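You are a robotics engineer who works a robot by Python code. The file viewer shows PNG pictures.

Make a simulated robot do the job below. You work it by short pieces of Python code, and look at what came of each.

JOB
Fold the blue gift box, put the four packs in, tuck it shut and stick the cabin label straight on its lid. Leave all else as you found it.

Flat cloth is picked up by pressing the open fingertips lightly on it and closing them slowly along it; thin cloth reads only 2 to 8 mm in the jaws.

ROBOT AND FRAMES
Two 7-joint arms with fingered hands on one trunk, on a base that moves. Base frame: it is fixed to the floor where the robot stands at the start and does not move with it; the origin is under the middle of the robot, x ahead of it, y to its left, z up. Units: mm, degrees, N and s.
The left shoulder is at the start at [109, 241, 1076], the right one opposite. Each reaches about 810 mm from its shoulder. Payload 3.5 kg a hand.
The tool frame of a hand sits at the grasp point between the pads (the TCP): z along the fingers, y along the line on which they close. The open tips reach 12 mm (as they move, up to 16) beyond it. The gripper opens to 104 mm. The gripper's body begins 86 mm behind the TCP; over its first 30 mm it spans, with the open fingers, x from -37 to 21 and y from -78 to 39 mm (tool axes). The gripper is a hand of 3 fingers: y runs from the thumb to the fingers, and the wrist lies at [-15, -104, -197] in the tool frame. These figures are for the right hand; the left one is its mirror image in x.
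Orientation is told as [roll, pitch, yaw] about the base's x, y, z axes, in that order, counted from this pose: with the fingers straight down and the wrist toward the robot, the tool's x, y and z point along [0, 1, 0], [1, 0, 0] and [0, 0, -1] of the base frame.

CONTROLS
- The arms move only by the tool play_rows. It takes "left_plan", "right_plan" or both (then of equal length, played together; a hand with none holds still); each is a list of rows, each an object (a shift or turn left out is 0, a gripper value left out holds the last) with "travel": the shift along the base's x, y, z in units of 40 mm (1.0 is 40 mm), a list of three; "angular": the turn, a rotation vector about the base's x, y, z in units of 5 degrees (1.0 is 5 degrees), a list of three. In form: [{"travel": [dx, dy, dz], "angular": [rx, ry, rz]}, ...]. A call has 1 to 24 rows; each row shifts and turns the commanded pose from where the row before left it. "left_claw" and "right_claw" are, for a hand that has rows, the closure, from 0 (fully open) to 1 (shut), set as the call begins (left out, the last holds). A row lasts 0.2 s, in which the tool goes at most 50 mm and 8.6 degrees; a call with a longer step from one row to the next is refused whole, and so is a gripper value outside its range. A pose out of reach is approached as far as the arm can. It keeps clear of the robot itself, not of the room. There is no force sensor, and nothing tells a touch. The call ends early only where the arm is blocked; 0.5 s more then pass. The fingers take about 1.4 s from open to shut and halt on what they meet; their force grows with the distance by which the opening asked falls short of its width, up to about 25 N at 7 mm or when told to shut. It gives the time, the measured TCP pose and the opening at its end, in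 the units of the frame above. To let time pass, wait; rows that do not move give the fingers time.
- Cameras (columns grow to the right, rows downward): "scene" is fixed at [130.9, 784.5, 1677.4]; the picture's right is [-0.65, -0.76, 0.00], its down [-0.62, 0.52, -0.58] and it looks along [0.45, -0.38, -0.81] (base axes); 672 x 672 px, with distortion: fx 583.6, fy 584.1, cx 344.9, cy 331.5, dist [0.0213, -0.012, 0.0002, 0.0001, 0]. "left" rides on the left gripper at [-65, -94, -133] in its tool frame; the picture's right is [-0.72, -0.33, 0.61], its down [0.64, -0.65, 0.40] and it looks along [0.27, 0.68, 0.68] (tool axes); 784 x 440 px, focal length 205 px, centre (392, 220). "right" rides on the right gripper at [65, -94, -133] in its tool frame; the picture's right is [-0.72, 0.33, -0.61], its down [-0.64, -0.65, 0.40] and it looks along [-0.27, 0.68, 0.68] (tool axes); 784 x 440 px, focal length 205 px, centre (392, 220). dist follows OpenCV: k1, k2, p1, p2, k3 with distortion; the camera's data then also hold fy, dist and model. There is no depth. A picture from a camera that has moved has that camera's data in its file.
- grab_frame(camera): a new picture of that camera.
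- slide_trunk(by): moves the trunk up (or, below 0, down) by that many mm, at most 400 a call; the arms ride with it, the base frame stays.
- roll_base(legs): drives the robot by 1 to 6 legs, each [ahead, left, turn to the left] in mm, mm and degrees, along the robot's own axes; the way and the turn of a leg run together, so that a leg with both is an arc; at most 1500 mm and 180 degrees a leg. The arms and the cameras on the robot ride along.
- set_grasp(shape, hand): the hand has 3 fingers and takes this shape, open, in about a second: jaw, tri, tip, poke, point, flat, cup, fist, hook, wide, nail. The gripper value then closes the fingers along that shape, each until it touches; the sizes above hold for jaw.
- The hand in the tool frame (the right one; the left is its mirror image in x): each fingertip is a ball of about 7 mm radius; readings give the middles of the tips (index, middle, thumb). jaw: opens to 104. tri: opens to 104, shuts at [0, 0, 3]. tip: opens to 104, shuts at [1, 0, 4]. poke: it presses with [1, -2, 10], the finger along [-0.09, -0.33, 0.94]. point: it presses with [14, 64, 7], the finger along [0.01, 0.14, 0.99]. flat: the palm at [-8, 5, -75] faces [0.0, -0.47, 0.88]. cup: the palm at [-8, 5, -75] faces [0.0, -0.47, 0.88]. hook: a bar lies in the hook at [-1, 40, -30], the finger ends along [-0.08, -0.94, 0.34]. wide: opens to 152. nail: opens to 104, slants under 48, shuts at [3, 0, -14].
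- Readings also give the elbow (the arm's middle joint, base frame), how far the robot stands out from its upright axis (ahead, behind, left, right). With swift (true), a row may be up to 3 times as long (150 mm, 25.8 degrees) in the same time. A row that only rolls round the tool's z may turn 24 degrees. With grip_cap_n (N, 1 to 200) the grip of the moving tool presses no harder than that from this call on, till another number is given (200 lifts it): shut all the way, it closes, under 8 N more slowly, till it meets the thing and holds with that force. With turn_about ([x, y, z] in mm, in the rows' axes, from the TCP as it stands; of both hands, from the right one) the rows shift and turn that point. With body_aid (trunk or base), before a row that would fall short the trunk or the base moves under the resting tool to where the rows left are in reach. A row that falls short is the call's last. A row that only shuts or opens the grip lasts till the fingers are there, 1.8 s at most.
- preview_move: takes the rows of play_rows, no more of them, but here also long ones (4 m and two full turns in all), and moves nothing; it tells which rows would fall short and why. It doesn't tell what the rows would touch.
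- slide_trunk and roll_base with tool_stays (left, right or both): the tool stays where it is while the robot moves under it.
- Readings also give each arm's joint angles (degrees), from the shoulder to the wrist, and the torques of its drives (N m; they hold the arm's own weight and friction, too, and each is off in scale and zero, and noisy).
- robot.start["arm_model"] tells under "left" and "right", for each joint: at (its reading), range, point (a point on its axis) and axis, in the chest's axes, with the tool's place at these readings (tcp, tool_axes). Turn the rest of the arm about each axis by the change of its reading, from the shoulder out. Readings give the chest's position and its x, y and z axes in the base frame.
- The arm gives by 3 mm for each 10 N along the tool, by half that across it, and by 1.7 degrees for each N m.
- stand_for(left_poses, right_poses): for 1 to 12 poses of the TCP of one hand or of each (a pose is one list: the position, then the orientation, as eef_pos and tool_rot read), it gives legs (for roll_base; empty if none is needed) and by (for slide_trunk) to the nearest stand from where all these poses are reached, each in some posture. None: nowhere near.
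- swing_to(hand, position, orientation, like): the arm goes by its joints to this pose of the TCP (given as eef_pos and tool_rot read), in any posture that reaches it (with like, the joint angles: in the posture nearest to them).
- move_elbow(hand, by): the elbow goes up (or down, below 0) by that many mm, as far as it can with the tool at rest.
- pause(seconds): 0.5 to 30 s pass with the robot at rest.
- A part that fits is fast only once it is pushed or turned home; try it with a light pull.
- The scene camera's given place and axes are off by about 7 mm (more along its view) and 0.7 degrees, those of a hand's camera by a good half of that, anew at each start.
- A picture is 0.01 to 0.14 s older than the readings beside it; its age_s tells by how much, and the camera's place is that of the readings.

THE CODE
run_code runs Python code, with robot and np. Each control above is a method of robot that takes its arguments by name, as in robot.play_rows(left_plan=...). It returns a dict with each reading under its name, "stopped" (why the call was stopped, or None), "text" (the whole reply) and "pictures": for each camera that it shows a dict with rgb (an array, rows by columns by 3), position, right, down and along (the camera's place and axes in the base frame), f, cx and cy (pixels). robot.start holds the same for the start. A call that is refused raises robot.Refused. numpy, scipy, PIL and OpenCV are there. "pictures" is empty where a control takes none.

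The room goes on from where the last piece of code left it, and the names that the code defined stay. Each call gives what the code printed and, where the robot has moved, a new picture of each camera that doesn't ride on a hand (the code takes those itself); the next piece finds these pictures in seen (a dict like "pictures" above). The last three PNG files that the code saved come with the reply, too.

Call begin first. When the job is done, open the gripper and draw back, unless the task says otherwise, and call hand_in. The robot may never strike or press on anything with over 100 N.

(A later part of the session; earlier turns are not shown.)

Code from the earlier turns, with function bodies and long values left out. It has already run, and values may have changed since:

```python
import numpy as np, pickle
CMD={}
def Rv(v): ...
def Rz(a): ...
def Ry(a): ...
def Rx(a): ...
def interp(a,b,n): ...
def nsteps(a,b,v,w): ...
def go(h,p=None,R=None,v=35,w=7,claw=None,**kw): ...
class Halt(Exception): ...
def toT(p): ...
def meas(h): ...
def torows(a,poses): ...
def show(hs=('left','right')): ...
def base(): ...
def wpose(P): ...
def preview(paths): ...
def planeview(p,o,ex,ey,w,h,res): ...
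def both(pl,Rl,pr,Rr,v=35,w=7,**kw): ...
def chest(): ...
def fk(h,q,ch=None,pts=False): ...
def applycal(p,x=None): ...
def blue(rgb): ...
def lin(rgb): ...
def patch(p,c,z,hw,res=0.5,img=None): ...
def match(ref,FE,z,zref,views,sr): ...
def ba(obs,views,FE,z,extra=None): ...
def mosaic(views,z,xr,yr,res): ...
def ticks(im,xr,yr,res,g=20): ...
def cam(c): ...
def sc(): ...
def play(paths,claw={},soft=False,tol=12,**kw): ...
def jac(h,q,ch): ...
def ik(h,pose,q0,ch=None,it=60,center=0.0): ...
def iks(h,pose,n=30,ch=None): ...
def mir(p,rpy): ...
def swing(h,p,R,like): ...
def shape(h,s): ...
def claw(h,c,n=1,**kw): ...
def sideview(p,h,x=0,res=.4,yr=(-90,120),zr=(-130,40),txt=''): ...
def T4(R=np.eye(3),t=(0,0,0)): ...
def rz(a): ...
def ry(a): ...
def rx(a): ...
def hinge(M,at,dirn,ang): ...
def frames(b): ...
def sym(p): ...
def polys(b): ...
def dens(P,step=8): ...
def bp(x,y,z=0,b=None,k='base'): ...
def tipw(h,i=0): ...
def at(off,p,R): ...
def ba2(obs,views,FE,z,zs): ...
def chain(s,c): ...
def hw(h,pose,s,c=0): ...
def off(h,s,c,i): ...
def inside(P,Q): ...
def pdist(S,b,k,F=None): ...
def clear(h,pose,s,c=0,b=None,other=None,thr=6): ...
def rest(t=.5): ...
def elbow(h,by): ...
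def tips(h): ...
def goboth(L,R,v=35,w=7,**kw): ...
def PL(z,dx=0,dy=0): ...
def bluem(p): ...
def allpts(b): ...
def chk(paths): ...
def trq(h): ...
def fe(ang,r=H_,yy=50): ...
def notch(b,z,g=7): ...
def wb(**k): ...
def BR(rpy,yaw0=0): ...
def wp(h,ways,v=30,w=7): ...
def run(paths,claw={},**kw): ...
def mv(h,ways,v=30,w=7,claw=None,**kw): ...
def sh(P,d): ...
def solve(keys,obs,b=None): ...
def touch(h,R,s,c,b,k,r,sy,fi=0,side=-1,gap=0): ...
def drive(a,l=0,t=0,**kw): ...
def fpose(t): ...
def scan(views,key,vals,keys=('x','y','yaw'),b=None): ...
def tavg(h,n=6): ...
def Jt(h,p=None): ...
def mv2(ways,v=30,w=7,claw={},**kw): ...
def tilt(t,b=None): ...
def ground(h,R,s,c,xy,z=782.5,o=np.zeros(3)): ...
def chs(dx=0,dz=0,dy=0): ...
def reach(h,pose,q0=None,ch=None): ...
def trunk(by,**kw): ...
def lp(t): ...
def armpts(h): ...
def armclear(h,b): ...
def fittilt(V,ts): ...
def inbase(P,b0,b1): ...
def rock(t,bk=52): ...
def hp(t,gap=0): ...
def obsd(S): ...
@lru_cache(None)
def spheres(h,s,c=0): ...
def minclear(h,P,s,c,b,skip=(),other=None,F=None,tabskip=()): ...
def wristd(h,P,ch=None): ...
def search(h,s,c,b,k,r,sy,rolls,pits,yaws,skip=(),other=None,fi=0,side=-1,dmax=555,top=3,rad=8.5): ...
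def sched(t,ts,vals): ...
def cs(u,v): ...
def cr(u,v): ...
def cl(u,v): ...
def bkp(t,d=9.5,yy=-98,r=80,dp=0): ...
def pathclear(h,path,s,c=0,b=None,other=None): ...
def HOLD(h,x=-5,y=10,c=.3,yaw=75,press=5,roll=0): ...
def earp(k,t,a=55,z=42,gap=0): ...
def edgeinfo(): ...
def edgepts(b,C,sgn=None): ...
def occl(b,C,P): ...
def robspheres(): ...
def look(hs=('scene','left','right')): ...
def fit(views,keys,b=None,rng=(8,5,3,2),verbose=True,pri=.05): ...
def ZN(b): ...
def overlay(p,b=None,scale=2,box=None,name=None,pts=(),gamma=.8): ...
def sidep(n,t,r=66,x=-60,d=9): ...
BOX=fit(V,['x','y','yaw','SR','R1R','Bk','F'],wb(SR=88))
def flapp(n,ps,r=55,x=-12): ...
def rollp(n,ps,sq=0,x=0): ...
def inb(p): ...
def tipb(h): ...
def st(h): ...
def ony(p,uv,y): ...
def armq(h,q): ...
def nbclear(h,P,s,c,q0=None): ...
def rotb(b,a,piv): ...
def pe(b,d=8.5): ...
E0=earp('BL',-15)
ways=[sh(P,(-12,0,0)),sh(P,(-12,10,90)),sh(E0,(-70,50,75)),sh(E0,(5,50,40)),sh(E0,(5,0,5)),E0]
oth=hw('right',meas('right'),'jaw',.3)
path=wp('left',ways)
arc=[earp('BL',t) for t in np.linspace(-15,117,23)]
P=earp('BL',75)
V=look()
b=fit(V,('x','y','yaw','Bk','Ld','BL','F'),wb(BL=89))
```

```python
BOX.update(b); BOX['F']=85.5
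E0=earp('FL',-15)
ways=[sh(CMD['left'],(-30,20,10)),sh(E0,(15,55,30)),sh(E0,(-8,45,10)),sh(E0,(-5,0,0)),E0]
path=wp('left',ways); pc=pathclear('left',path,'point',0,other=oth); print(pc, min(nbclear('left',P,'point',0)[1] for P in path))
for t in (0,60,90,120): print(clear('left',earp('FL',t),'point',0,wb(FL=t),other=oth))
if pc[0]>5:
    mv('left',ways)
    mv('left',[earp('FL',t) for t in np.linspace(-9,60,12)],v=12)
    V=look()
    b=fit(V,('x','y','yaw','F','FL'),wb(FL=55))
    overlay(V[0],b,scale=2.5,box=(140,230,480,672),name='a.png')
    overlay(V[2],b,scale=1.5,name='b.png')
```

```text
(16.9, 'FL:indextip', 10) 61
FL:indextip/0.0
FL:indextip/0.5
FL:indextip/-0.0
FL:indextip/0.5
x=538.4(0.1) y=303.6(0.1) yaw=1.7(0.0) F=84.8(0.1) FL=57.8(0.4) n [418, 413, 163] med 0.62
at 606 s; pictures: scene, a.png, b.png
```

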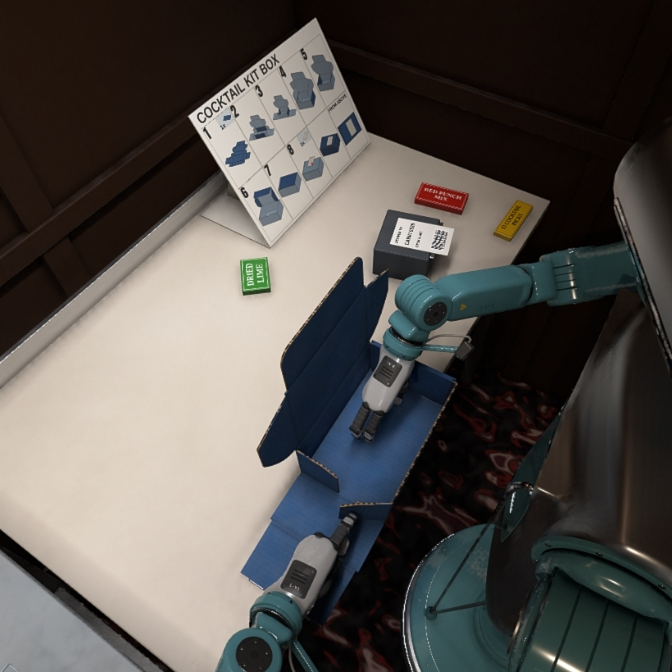

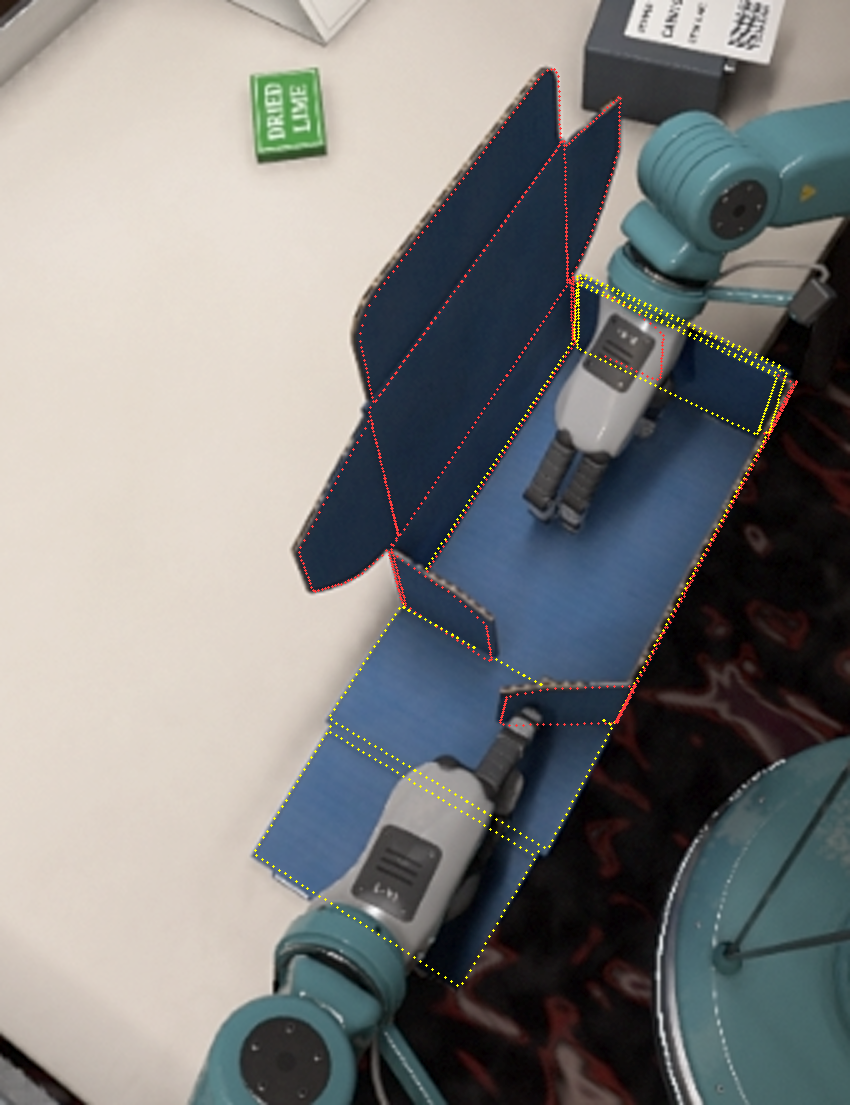

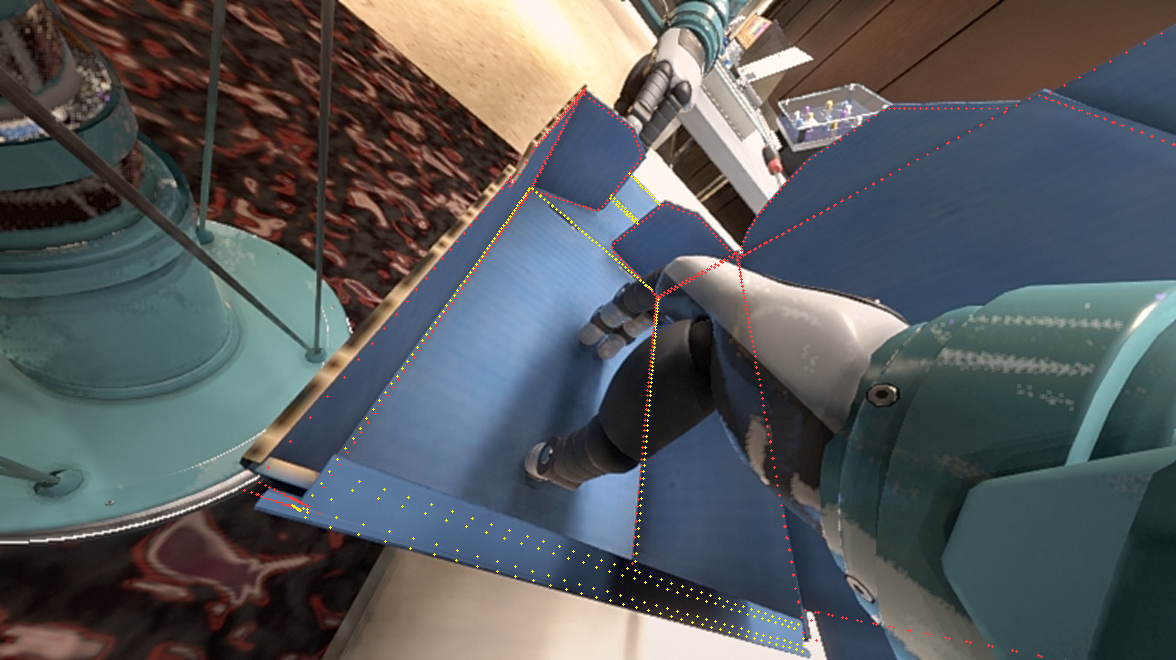

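```python
mv('left',[earp('FL',t) for t in np.linspace(66,120,10)],v=12)
rest(4)
P=earp('FL',75)
mv('left',[earp('FL',100),P,sh(P,(0,40,30))],v=20)
rest(1)
V=look()
b=fit(V,('x','y','yaw','BL','F','FL'),wb(FL=88))
overlay(V[0],b,scale=2.5,box=(140,230,480,672),name='a.png')
overlay(V[1],b,scale=1.5,name='b.png')
BOX.update(b)
HR2=HOLD('right',8,-65,press=6)
oth2=hw('right',HR2,'jaw',.3)
print('hold',clear('right',HR2,'jaw',.3,thr=15),reach('right',HR2))
for t in (-12,0,20,50,70,91): P=sidep('L',t); print('side',t,np.round(P[0]),clear('left',P,'point',0,wb(SL=t),other=oth),nbclear('left',P,'point',0),round(wristd('left',P)))
for t in (0,45,102): P=flapp('L',t); print('flap',t,clear('left',P,'point',0,wb(SL=90,R1L=t/2,R2L=t/2),other=oth),nbclear('left',P,'point',0))
for t in (62,100,168): P,c=rollp('L',t); print('roll',t,clear('left',P,'jaw',c,wb(SL=90,R1L=t/2,R2L=t/2),other=oth),nbclear('left',P,'jaw',c))
```

```text
x=538.1(0.1) y=303.3(0.0) yaw=1.6(0.0) BL=84.0(0.9) F=84.9(0.1) FL=84.9(0.8) n [401, 402, 160] med 0.63
hold base:middletip/-3.9 FL:index2/13.4 BL:middle1/-5.4 SL:indextip/2.8 table:middletip/-1.8 q[  28    6  -46  103 -145   78  156] e0 m16
side -12 [468. 509. 698.] SL:index1/-4.2 R1L:index1/-4.2 R2L:index1/-3.2 ('wrist', 177, 'arm', 187, 'q', array([  -4,    2,   28,   54,  117,  -98, -136]), 0, 17) 543
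side 0 [468. 512. 712.] SL:index2/-0.8 R1L:index1/-0.5 R2L:index1/0.8 ('wrist', 168, 'arm', 179, 'q', array([  -7,    2,   28,   60,  119,  -96, -132]), 0, 19) 531
side 20 [468. 511. 735.] SL:indextip/1.0 R1L:index2/4.7 ('wrist', 158, 'arm', 167, 'q', array([ -11,    1,   27,   69,  121,  -93, -128]), 0, 22) 509
side 50 [463. 502. 770.] SL:indextip/1.0 ('wrist', 151, 'arm', 155, 'q', array([ -22,    1,   23,   93,  118,  -79, -117]), 0, 24) 442
side 70 [460. 488. 787.] SL:indextip/1.0 ('wrist', 157, 'arm', 161, 'q', array([ -27,    3,   19,  105,  114,  -69, -110]), 0, 26) 400
side 91 [457. 468. 799.] FL:indextip/0.7 SL:indextip/1.0 ('wrist', 169, 'arm', 173, 'q', array([ -32,    6,   13,  114,  108,  -59, -104]), 0, 29) 363
flap 0 R2L:indextip/0.0 ('wrist', 45, 'arm', 48, 'q', array([  0,  28,   3, 104, 114, -77, -83]), 0, 38)
flap 45 R2L:indextip/0.5 ('wrist', 112, 'arm', 106, 'q', array([  4,  37,  -9, 115, 102, -64, -69]), 0, 29)
flap 102 SL:middle1/2.5 R1L:middle1/0.4 R2L:middle1/0.4 ('wrist', 151, 'arm', 124, 'q', array([ 14,  45, -28, 118,  90, -53, -56]), 0, 26)
roll 62 FL:thumbtip/3.9 BL:thumbtip/1.6 SL:thumbtip/1.5 R2L:middletip/-0.3 ('wrist', 110, 'arm', 96, 'q', array([ 11,  29, -13, 104, 109, -72, -79]), 0, 40)
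roll 100 FL:thumbtip/3.1 BL:thumbtip/1.1 SL:thumbtip/1.3 R2L:middletip/-0.2 ('wrist', 170, 'arm', 118, 'q', array([ 23,  41, -33, 112,  94, -60, -60]), 0, 32)
roll 168 FL:thumbtip/1.0 BL:thumbtip/-1.6 SL:thumbtip/-1.6 R2L:middletip/-2.0 ('wrist', 253, 'arm', 134, 'q', array([ 51,  44, -66, 116,  71, -64, -27]), 0, 28)
at 615 s; pictures: scene, a.png, b.png
```

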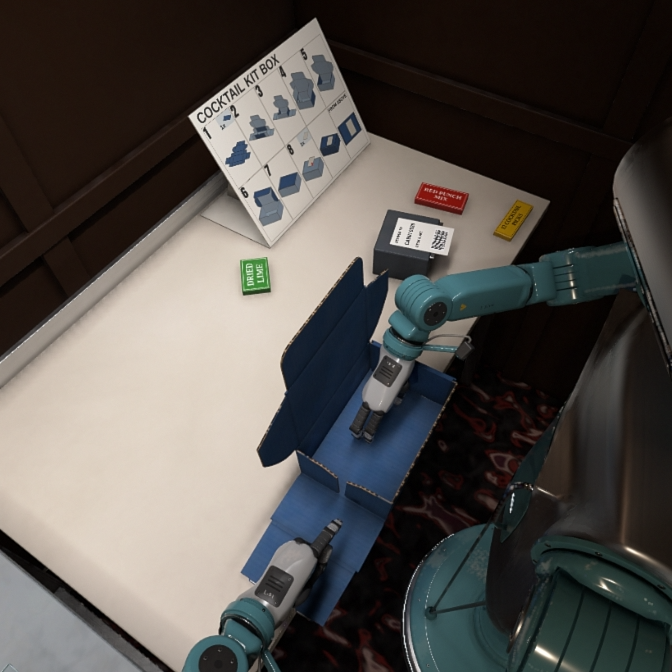

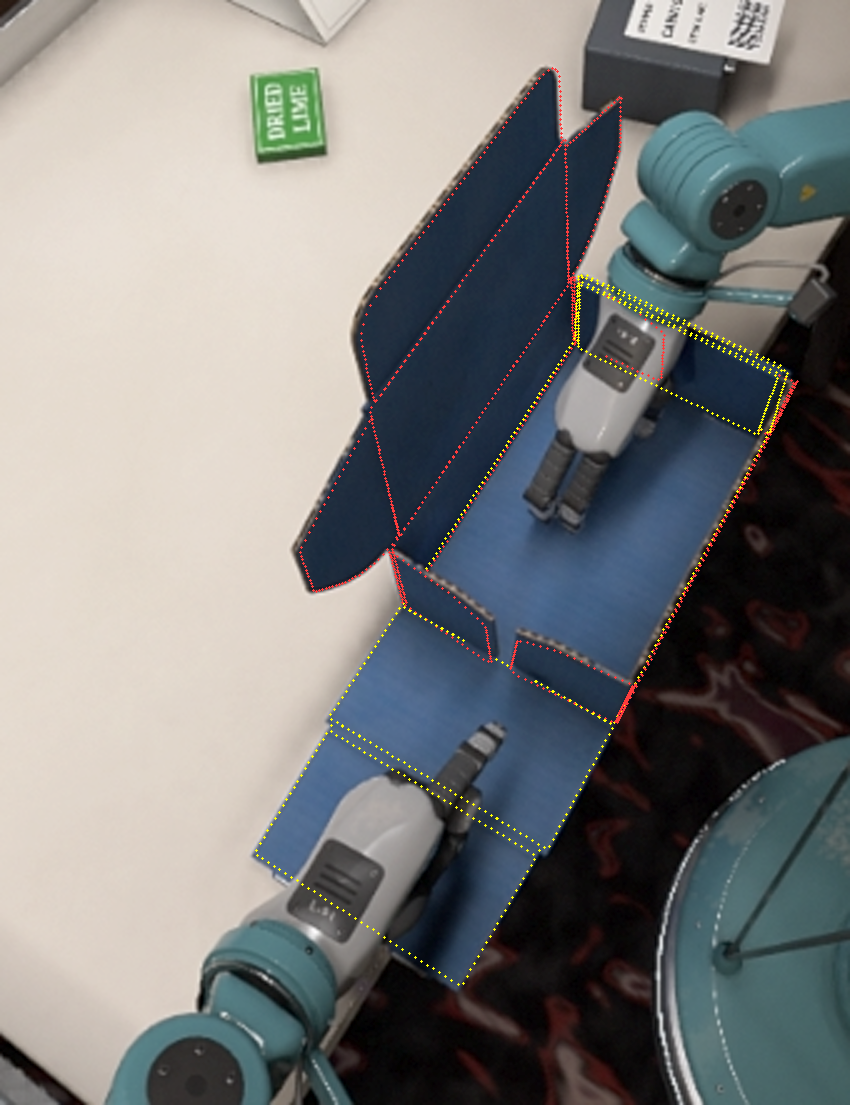

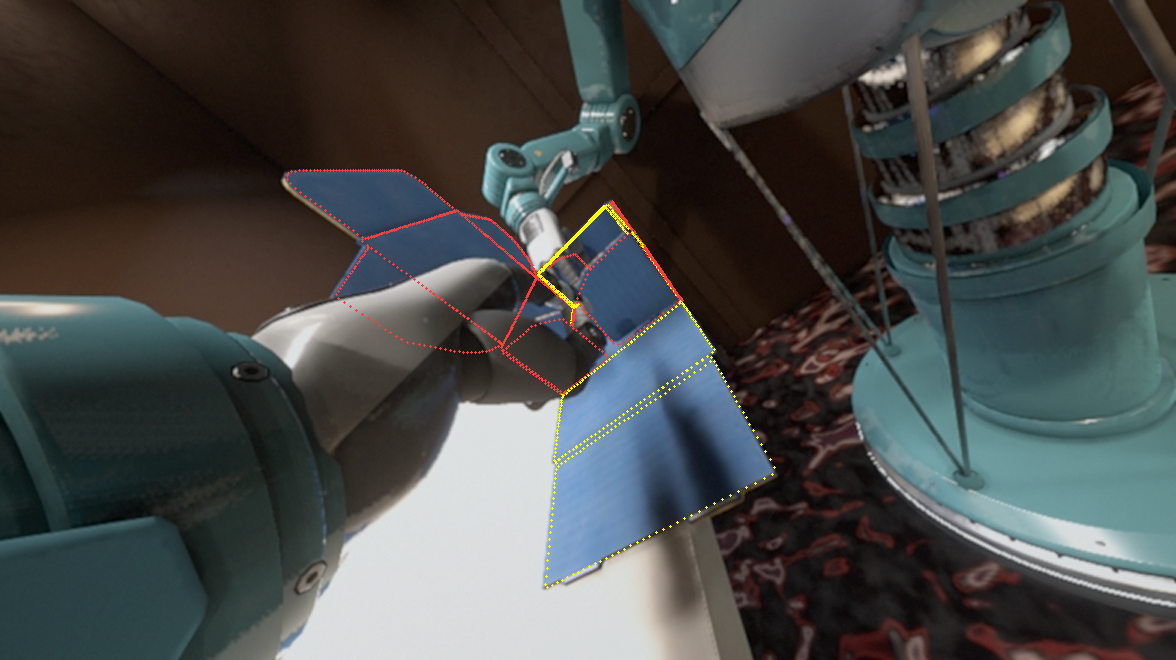

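```python
S0=sidep('L',-14)
P=CMD['left']
ways=[sh(P,(0,30,30)),(P[0]+[-110,40,10],BR([0,-45,-70])),(S0[0]+[-65,40,40],S0[1]),sh(S0,(-55,30,-10)),sh(S0,(-10,5,-10))]
path=wp('left',ways); pc=pathclear('left',path,'point',0,other=oth); print(pc, chk({'left':path}))
for P in ways: print(nbclear('left',P,'point',0),round(wristd('left',P)),clear('left',P,'point',0,thr=20))
print(clear('left',sidep('L',-14),'point',0,thr=20))
```

```text
(25.0, 'SL:index2', 14) ok
('wrist', 76, 'arm', 80, 'q', array([ -1,  52,   1, 108, 111, -75, -78]), 0, 36) 388 
('wrist', 117, 'arm', 131, 'q', array([-30,  22,  32, 111, 117, -87, -95]), 0, 28) 377 
('wrist', 190, 'arm', 216, 'q', array([ -18,    4,   31,   69,  124, -101, -129]), 0, 14) 511 
('palm', 201, 'arm', 228, 'q', array([  -7,    6,   31,   46,  118, -106, -140]), 0, 9) 556 
('wrist', 187, 'arm', 199, 'q', array([  -3,    3,   30,   47,  116, -101, -139]), 0, 14) 554 
SL:index2/14.9 R1L:index1/15.5 R2L:index1/16.3
at 615 s; pictures: scene
```

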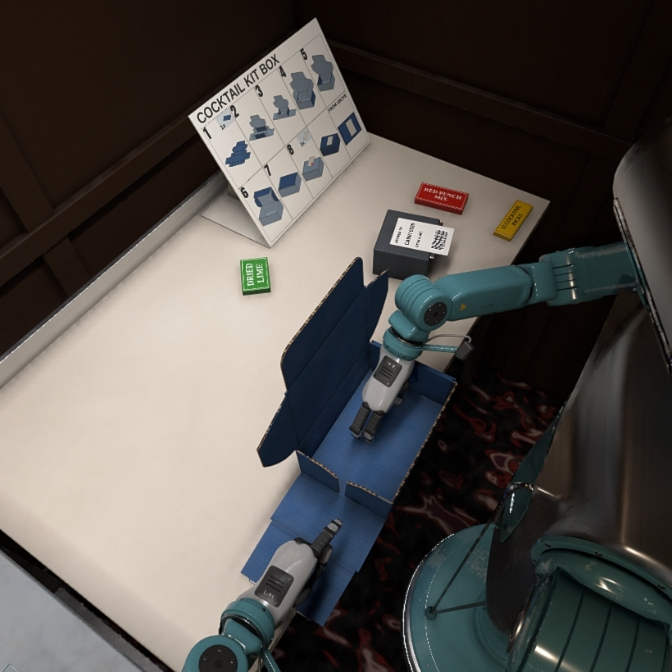

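```python
mv('left',ways)
mv('left',[sidep('L',t) for t in np.linspace(-12,45,11)],v=12,w=5)
V=look()
b=fit(V,('x','y','yaw','SL','R1L'),wb(SL=45))
overlay(V[0],b,scale=2.5,box=(140,230,480,672),name='a.png')
overlay(V[2],b,scale=1.5,name='b.png'); st('left')
```

```text
x=538.7(0.1) y=303.4(0.1) yaw=1.7(0.0) SL=40.3(0.3) R1L=2.3(0.5) n [437, 204, 220] med 0.65
96.0 [array([-61.6, 173.3,  36.9]), array([-96.8, 252.9,   1.9]), array([-89.3, 199.8,  21.5])] [ 0.2  1.2 -2.8]
at 622 s; pictures: scene, a.png, b.png
```

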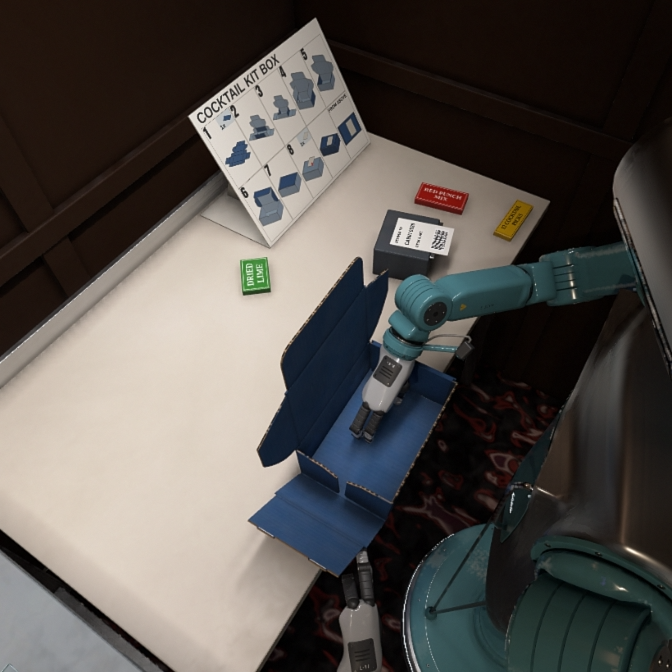

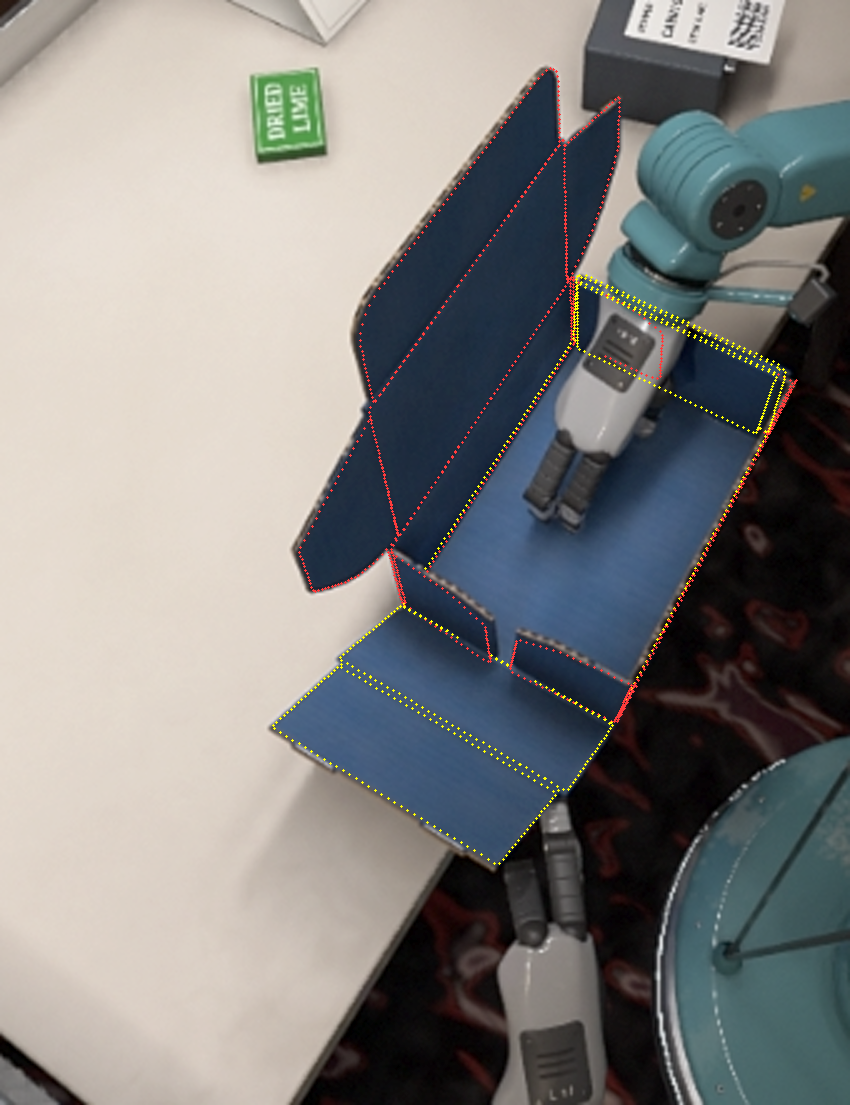

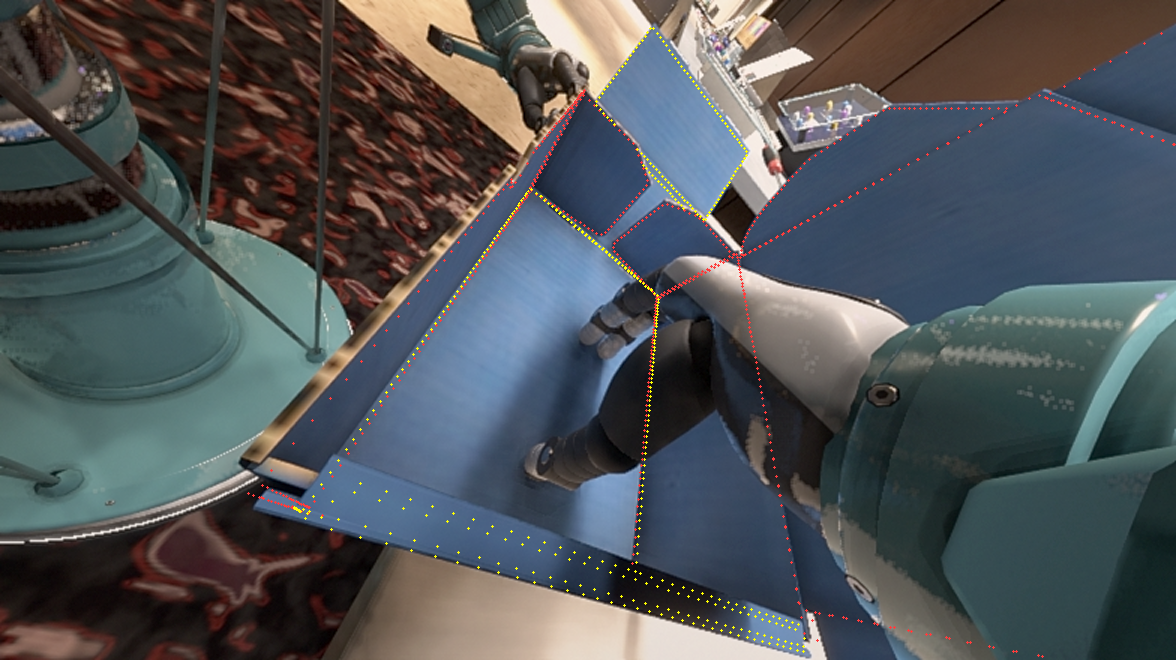

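```python
mv('left',[sidep('L',t) for t in np.linspace(51,93,8)],v=12,w=5)
V=look(); b=fit(V,('x','y','yaw','SL','R1L'),wb(SL=89,FL=90,BL=90))
BOX.update(FL=90,BL=90,x=b['x'],y=b['y'],yaw=b['yaw'])
mid=at(off('left','point',0,0),bp(75,35,-9,wb(SL=92),'SL'),BR([0,-50,-66]))
F0=flapp('L',0)
path=wp('left',[mid,F0],v=10,w=5)
for P in path[::2]: print(clear('left',P,'point',0,wb(SL=90),other=oth),nbclear('left',P,'point',0)[:4])
overlay(V[0],b,scale=2.5,box=(140,230,480,672),name='a.png')
overlay(V[2],b,scale=1.5,name='b.png'); st('left')
```

```text
x=538.9(0.1) y=302.9(0.1) yaw=2.0(0.0) SL=92.5(0.3) R1L=-5.7(0.7) n [442, 293, 192] med 0.63
FL:indextip/0.9 SL:indextip/-2.0 ('wrist', 147, 'arm', 151)
FL:indextip/0.9 SL:indextip/-2.0 R1L:indextip/4.1 ('wrist', 101, 'arm', 105)
FL:indextip/2.7 SL:indextip/-1.6 R1L:indextip/-1.6 R2L:indextip/0.8 ('wrist', 68, 'arm', 72)
R1L:indextip/5.2 R2L:indextip/-1.4 ('wrist', 51, 'arm', 55)
R2L:indextip/-1.0 ('wrist', 42, 'arm', 45)
R2L:indextip/-0.4 ('wrist', 42, 'arm', 45)
96.1 [array([-60.6, 128.9,  67.5]), array([-101.2,  212.3,   50.4]), array([-91.6, 156.9,  60.1])] [-0.5  2.5  0.4]
at 625 s; pictures: scene, a.png, b.png
```

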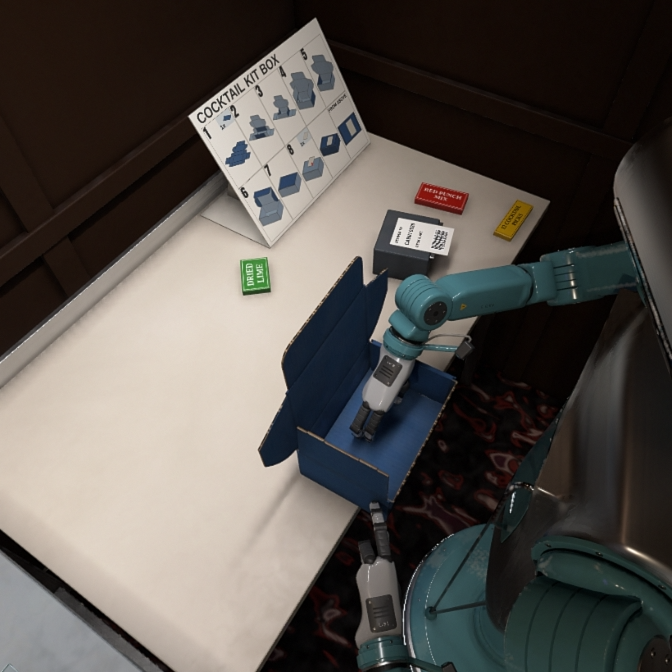

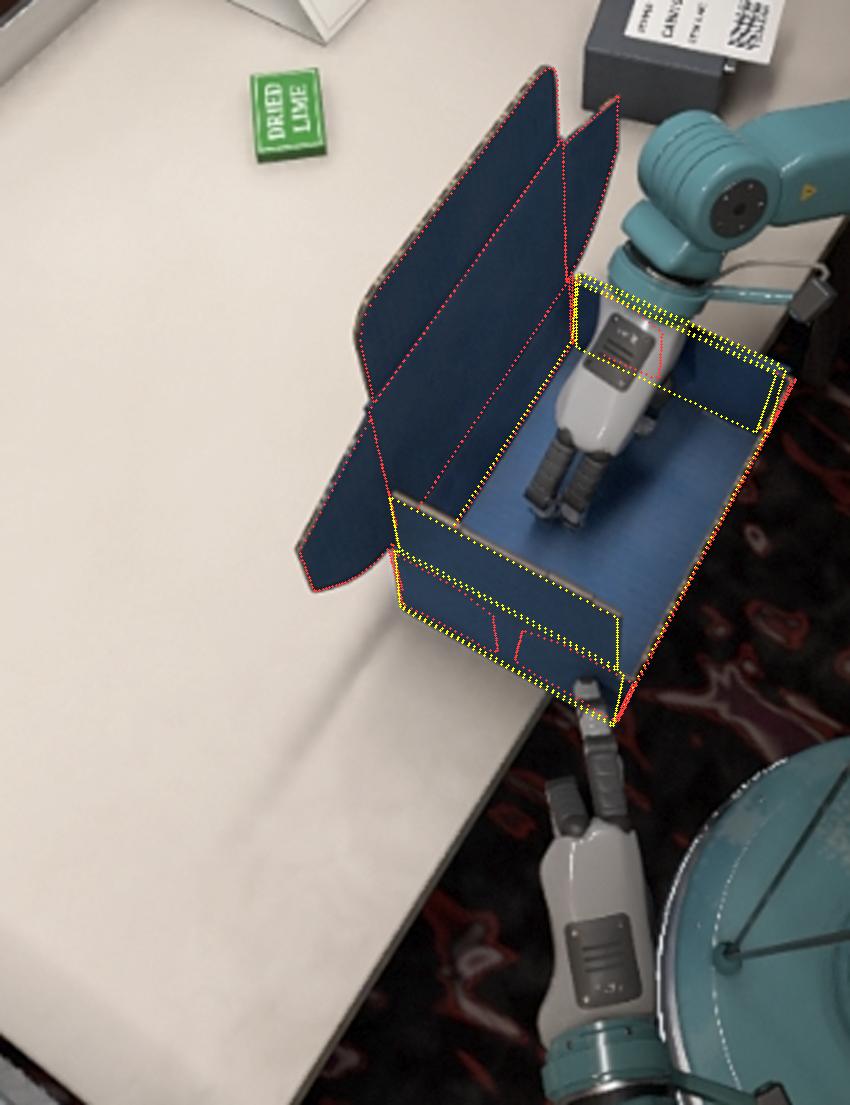

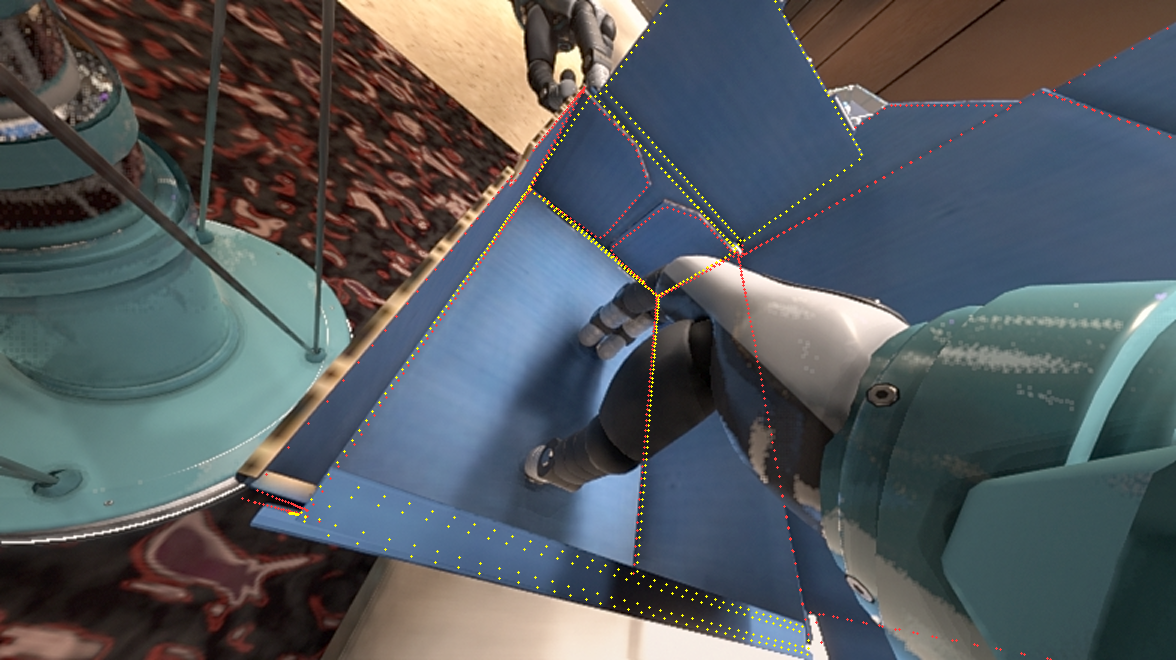

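```python
bb=wb(SL=90,R1L=45,R2L=45)
print('now',clear('right',meas('right'),'jaw',.3,bb,thr=25))
for c in (.3,.45,.6):
  for y in (45,52,58):
    for yaw in (75,62):
        H=HOLD('right',8,y,c=c,yaw=yaw,press=6)
        print(c,y,yaw,clear('right',H,'jaw',c,bb,thr=25),'|',clear('right',H,'jaw',c,wb(SL=90,R1L=58,R2L=58),thr=25).split('R2L')[-1][:16])
```

```text
now base:thumbtip/1.7 R2L:index0/17.4 table:thumbtip/3.8
0.3 45 75 base:middletip/-3.9 FR:thumb2/17.8 BR:thumb2/18.4 SR:palm/17.7 R1R:palm/13.7 R2R:thumb2/12.7 table:middletip/-1.8 | base:middletip/-
0.3 45 62 base:middletip/-3.9 Bk:middle1/23.7 FR:thumb2/21.8 SR:palm/19.4 R1R:palm/15.1 R2R:palm/15.1 table:middletip/-1.8 | base:middletip/-
0.3 52 75 base:middletip/-3.9 FR:thumb2/10.8 BR:thumb2/12.3 SR:thumb2/12.2 R1R:palm/10.2 R2R:thumb2/5.7 table:middletip/-1.8 | base:middletip/-
0.3 52 62 base:middletip/-3.9 Bk:middle1/23.7 FR:thumb2/14.8 BR:thumb2/20.9 SR:palm/14.8 R1R:palm/11.3 R2R:thumb2/9.9 table:middletip/-1.8 | base:middletip/-
0.3 58 75 base:middletip/-3.9 FR:thumb2/4.8 BR:thumb2/7.5 SR:thumb2/6.2 R1R:palm/8.0 R2R:thumb2/-0.3 table:middletip/-1.8 | base:middletip/-
0.3 58 62 base:middletip/-3.9 Bk:middle1/23.7 FR:thumb2/8.8 BR:thumb2/16.5 SR:thumb2/10.4 R1R:palm/8.8 R2R:thumb2/3.9 table:middletip/-1.8 | base:middletip/-
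0.45 45 75 base:indextip/-3.9 FR:thumb1/20.4 BR:thumb1/21.6 SR:palm/17.8 R1R:palm/13.7 R2R:palm/13.7 table:indextip/-1.8 | base:indextip/-3
0.45 45 62 base:indextip/-3.9 Bk:middle1/24.8 FR:thumb1/24.4 SR:palm/19.4 R1R:palm/15.1 R2R:palm/15.1 table:indextip/-1.8 | base:indextip/-3
0.45 52 75 base:indextip/-3.9 FR:thumb1/13.5 BR:thumb2/15.3 SR:palm/13.5 R1R:palm/10.2 R2R:thumb1/8.2 table:indextip/-1.8 | base:indextip/-3
0.45 52 62 base:indextip/-3.9 Bk:middle1/24.8 FR:thumb1/17.4 BR:thumb2/23.0 SR:palm/14.8 R1R:palm/11.3 R2R:palm/11.3 table:indextip/-1.8 | base:indextip/-3
0.45 58 75 base:indextip/-3.9 FR:thumb1/7.6 BR:thumb2/10.0 SR:thumb1/8.7 R1R:palm/8.0 R2R:thumb1/2.2 table:indextip/-1.8 | base:indextip/-3
0.45 58 62 base:indextip/-3.9 Bk:middle1/24.8 FR:thumb1/11.4 BR:thumb2/18.4 SR:palm/11.5 R1R:palm/8.8 R2R:thumb1/6.5 table:indextip/-1.8 | base:indextip/-3
0.6 45 75 base:indextip/-3.9 FR:thumb1/23.2 BR:thumb1/23.8 SR:palm/17.8 R1R:palm/13.8 R2R:palm/13.8 table:indextip/-1.8 | base:indextip/-3
0.6 45 62 base:indextip/-3.9 SR:palm/19.5 R1R:palm/15.2 R2R:palm/15.2 table:indextip/-1.8 | base:indextip/-3
0.6 52 75 base:indextip/-3.9 FR:thumb1/16.3 BR:thumb1/17.5 SR:palm/13.5 R1R:palm/10.3 R2R:palm/10.3 table:indextip/-1.8 | base:indextip/-3
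0.6 52 62 base:indextip/-3.9 FR:thumb1/19.9 SR:palm/14.9 R1R:palm/11.4 R2R:palm/11.4 table:indextip/-1.8 | base:indextip/-3
0.6 58 75 base:indextip/-3.9 FR:thumb1/10.4 BR:thumb1/12.5 SR:palm/10.5 R1R:palm/8.2 R2R:thumb1/4.9 table:indextip/-1.8 | base:indextip/-3
0.6 58 62 base:indextip/-3.9 FR:thumb1/13.9 BR:thumb1/20.7 SR:palm/11.6 R1R:palm/8.9 R2R:palm/8.9 table:indextip/-1.8 | base:indextip/-3
at 625 s; pictures: none, as the robot has not moved
```

```python
mv('left',[mid,F0],v=12,w=5)
mv('left',[flapp('L',t) for t in np.linspace(8,56,7)],v=12,w=5)
V=look(); b=fit(V,('x','y','yaw','SL','R1L','R2L'),wb(SL=90,R1L=25,R2L=25))
overlay(V[2],b,scale=1.5,name='b.png'); st('left')
overlay(V[0],b,scale=2.5,box=(140,230,480,672),name='a.png')
```

```text
x=538.3(0.1) y=302.4(0.1) yaw=2.1(0.0) SL=91.9(0.4) R1L=-2.3(6.4) R2L=55.0(6.0) n [376, 309, 183] med 0.88
0.2 [array([-12.9,  76.1, 126.6]), array([ -2.3, 169.8, 135.2]), array([-23.3, 116.9, 130.9])] [-0.5  1.3 -0.7]
at 630 s; pictures: scene, b.png, a.png
```

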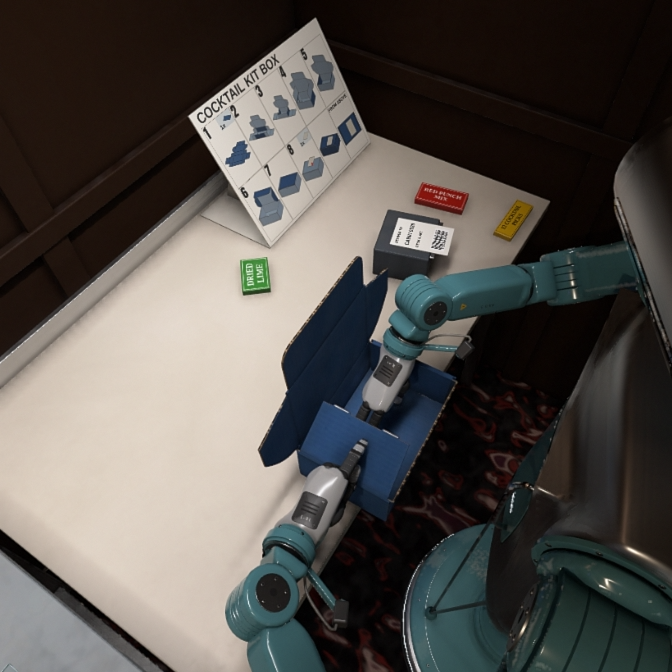

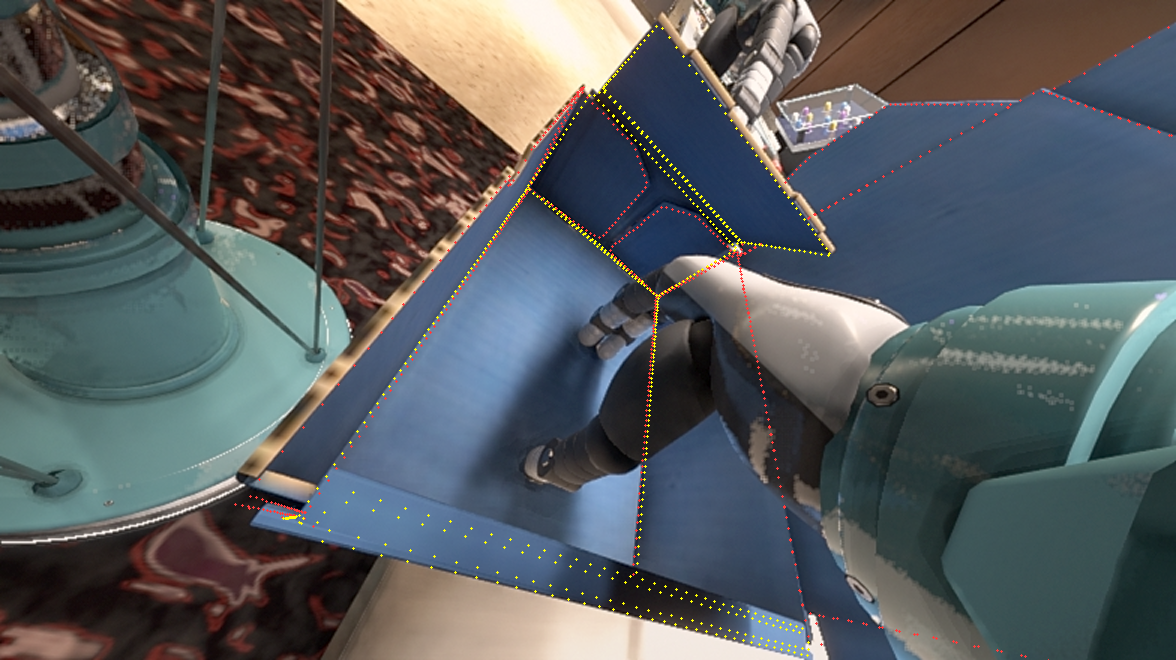

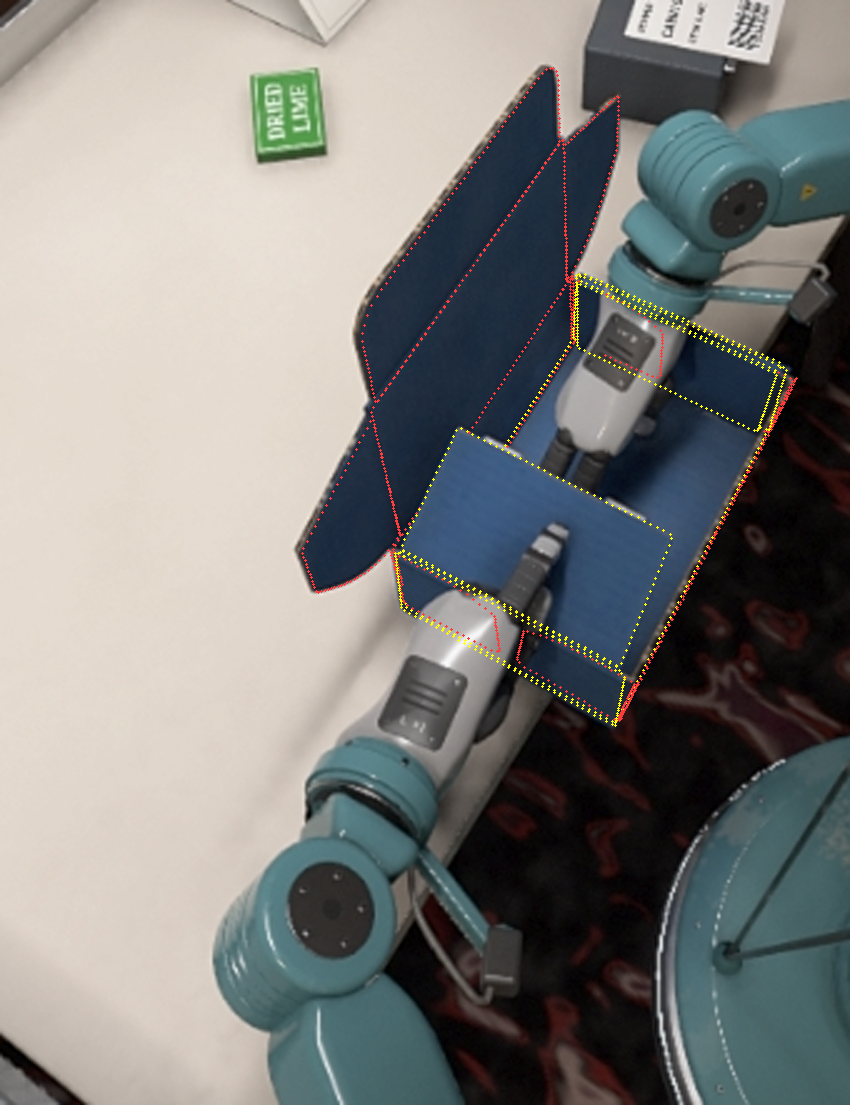

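```python
BOX.update(x=b['x'],y=b['y']+.5,yaw=b['yaw'])
mv('left',[flapp('L',t) for t in np.linspace(62,102,6)],v=10,w=5)
V=look(); b=fit(V,('x','y','yaw','SL','R2L'),wb(SL=90,R1L=45,R2L=48))
overlay(V[2],b,scale=1.5,name='b.png'); st('left')
rest(25)
ways=[flapp('L',t) for t in (85,70,55)]; ways.append(sh(ways[-1],(0,45,40)))
mv('left',ways,v=15)
rest(1)
V=look(); b=fit(V,('x','y','yaw','SL','R2L'),wb(SL=72,R1L=33,R2L=33))
overlay(V[0],b,scale=2.5,box=(140,230,480,672),name='a.png')
overlay(V[2],b,scale=1.5,name='c.png')
```

```text
x=538.5(0.1) y=302.4(0.0) yaw=2.1(0.0) SL=92.6(0.2) R2L=45.2(0.4) n [375, 236, 180] med 0.83
0.2 [array([-13.3,  58.2,  92.9]), array([ -1.8, 149.4, 115.6]), array([-21.8,  99.5, 104.6])] [-0.6  0.7  2.2]
x=538.7(0.1) y=302.4(0.0) yaw=2.0(0.0) SL=66.4(0.2) R2L=37.4(0.1) n [333, 239, 215] med 0.78
at 661 s; pictures: scene, b.png, a.png, c.png
```

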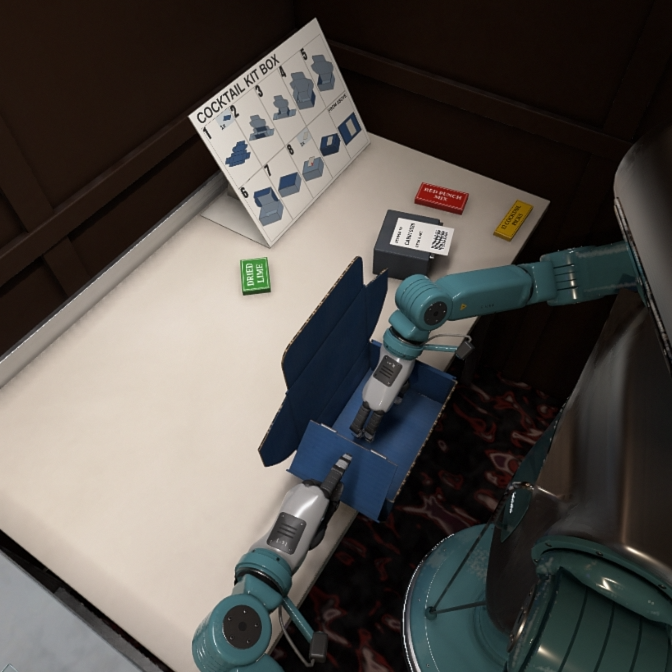

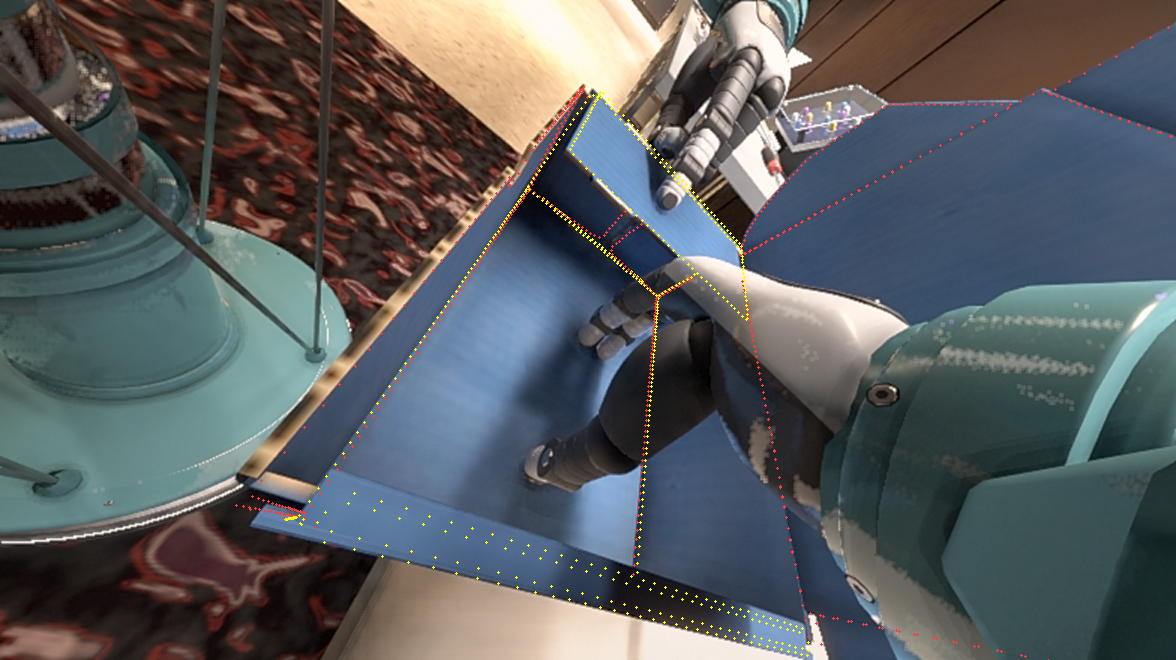

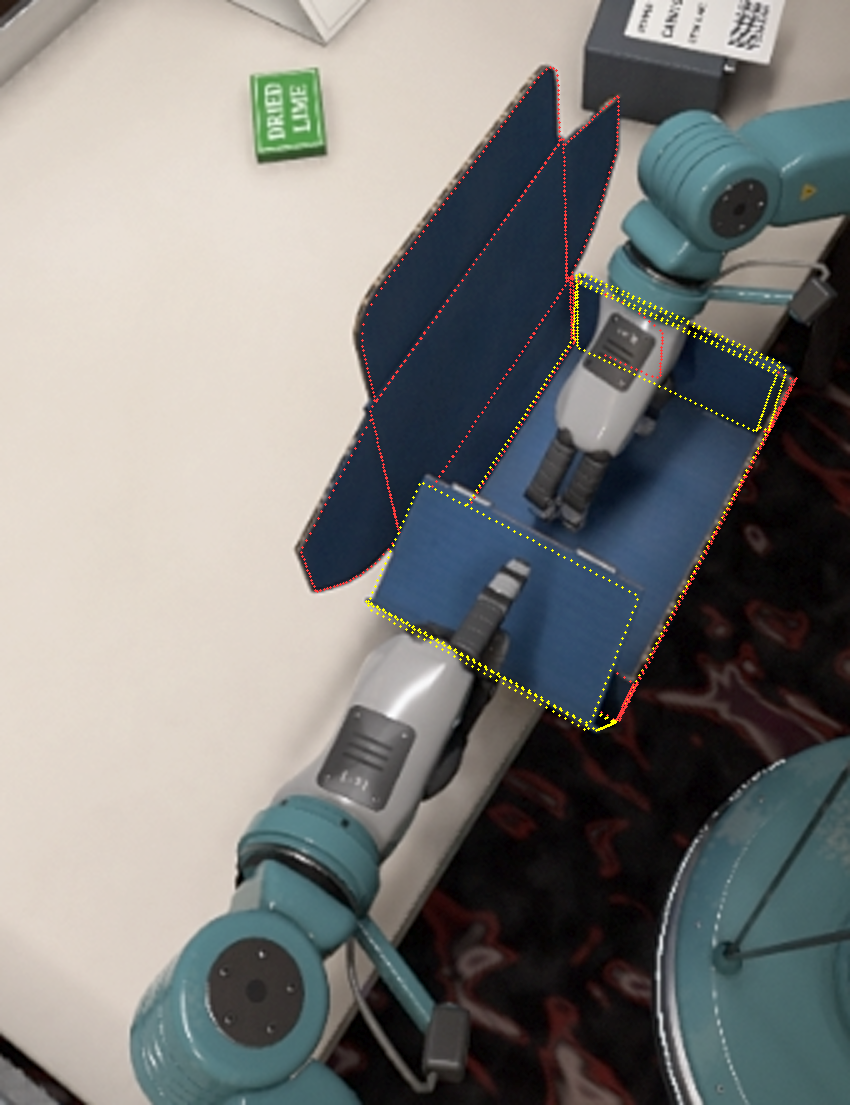

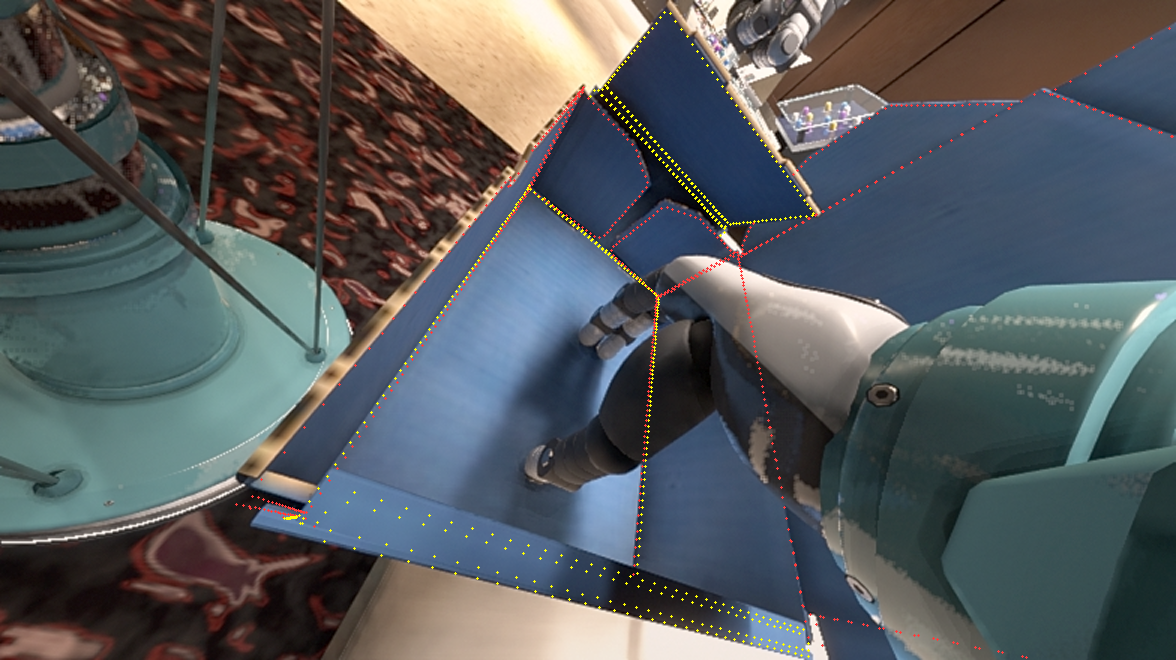

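```python
BOX.update(SL=67,R1L=33,R2L=37)
P62,c62=rollp('L',62)
A=sh(P62,(0,75,70))
ways=[sh(CMD['left'],(0,25,15)),A]
print(pathclear('left',wp('left',ways),'point',0,other=oth),minclear('left',A,'jaw',0,BOX),nbclear('left',A,'jaw',0),c62)
print(minclear('left',sh(P62,(0,42,38)),'jaw',c62,BOX))
mv('left',ways)
shape('left','jaw')
mv('left',[sh(P62,(0,42,38))],claw=c62,v=15)
rest(.5)
print(tipb('left'))
V=look(); overlay(V[1],BOX,scale=1.5,name='b.png')
```

```text
(61.6, 'R2L:indextip', 0) (63.4, 'DL:middle1') ('wrist', 112, 'arm', 99, 'q', array([ 10,  37,   0, 109, 118, -79, -71]), 0, 35) 0.333
(18.2, 'R2L:thumbtip')
[array([ -3.9, 113. , 158. ]), array([ 12.6, 111.5, 158.2]), array([  1. , 170.4,  98. ])]
at 665 s; pictures: scene, b.png
```

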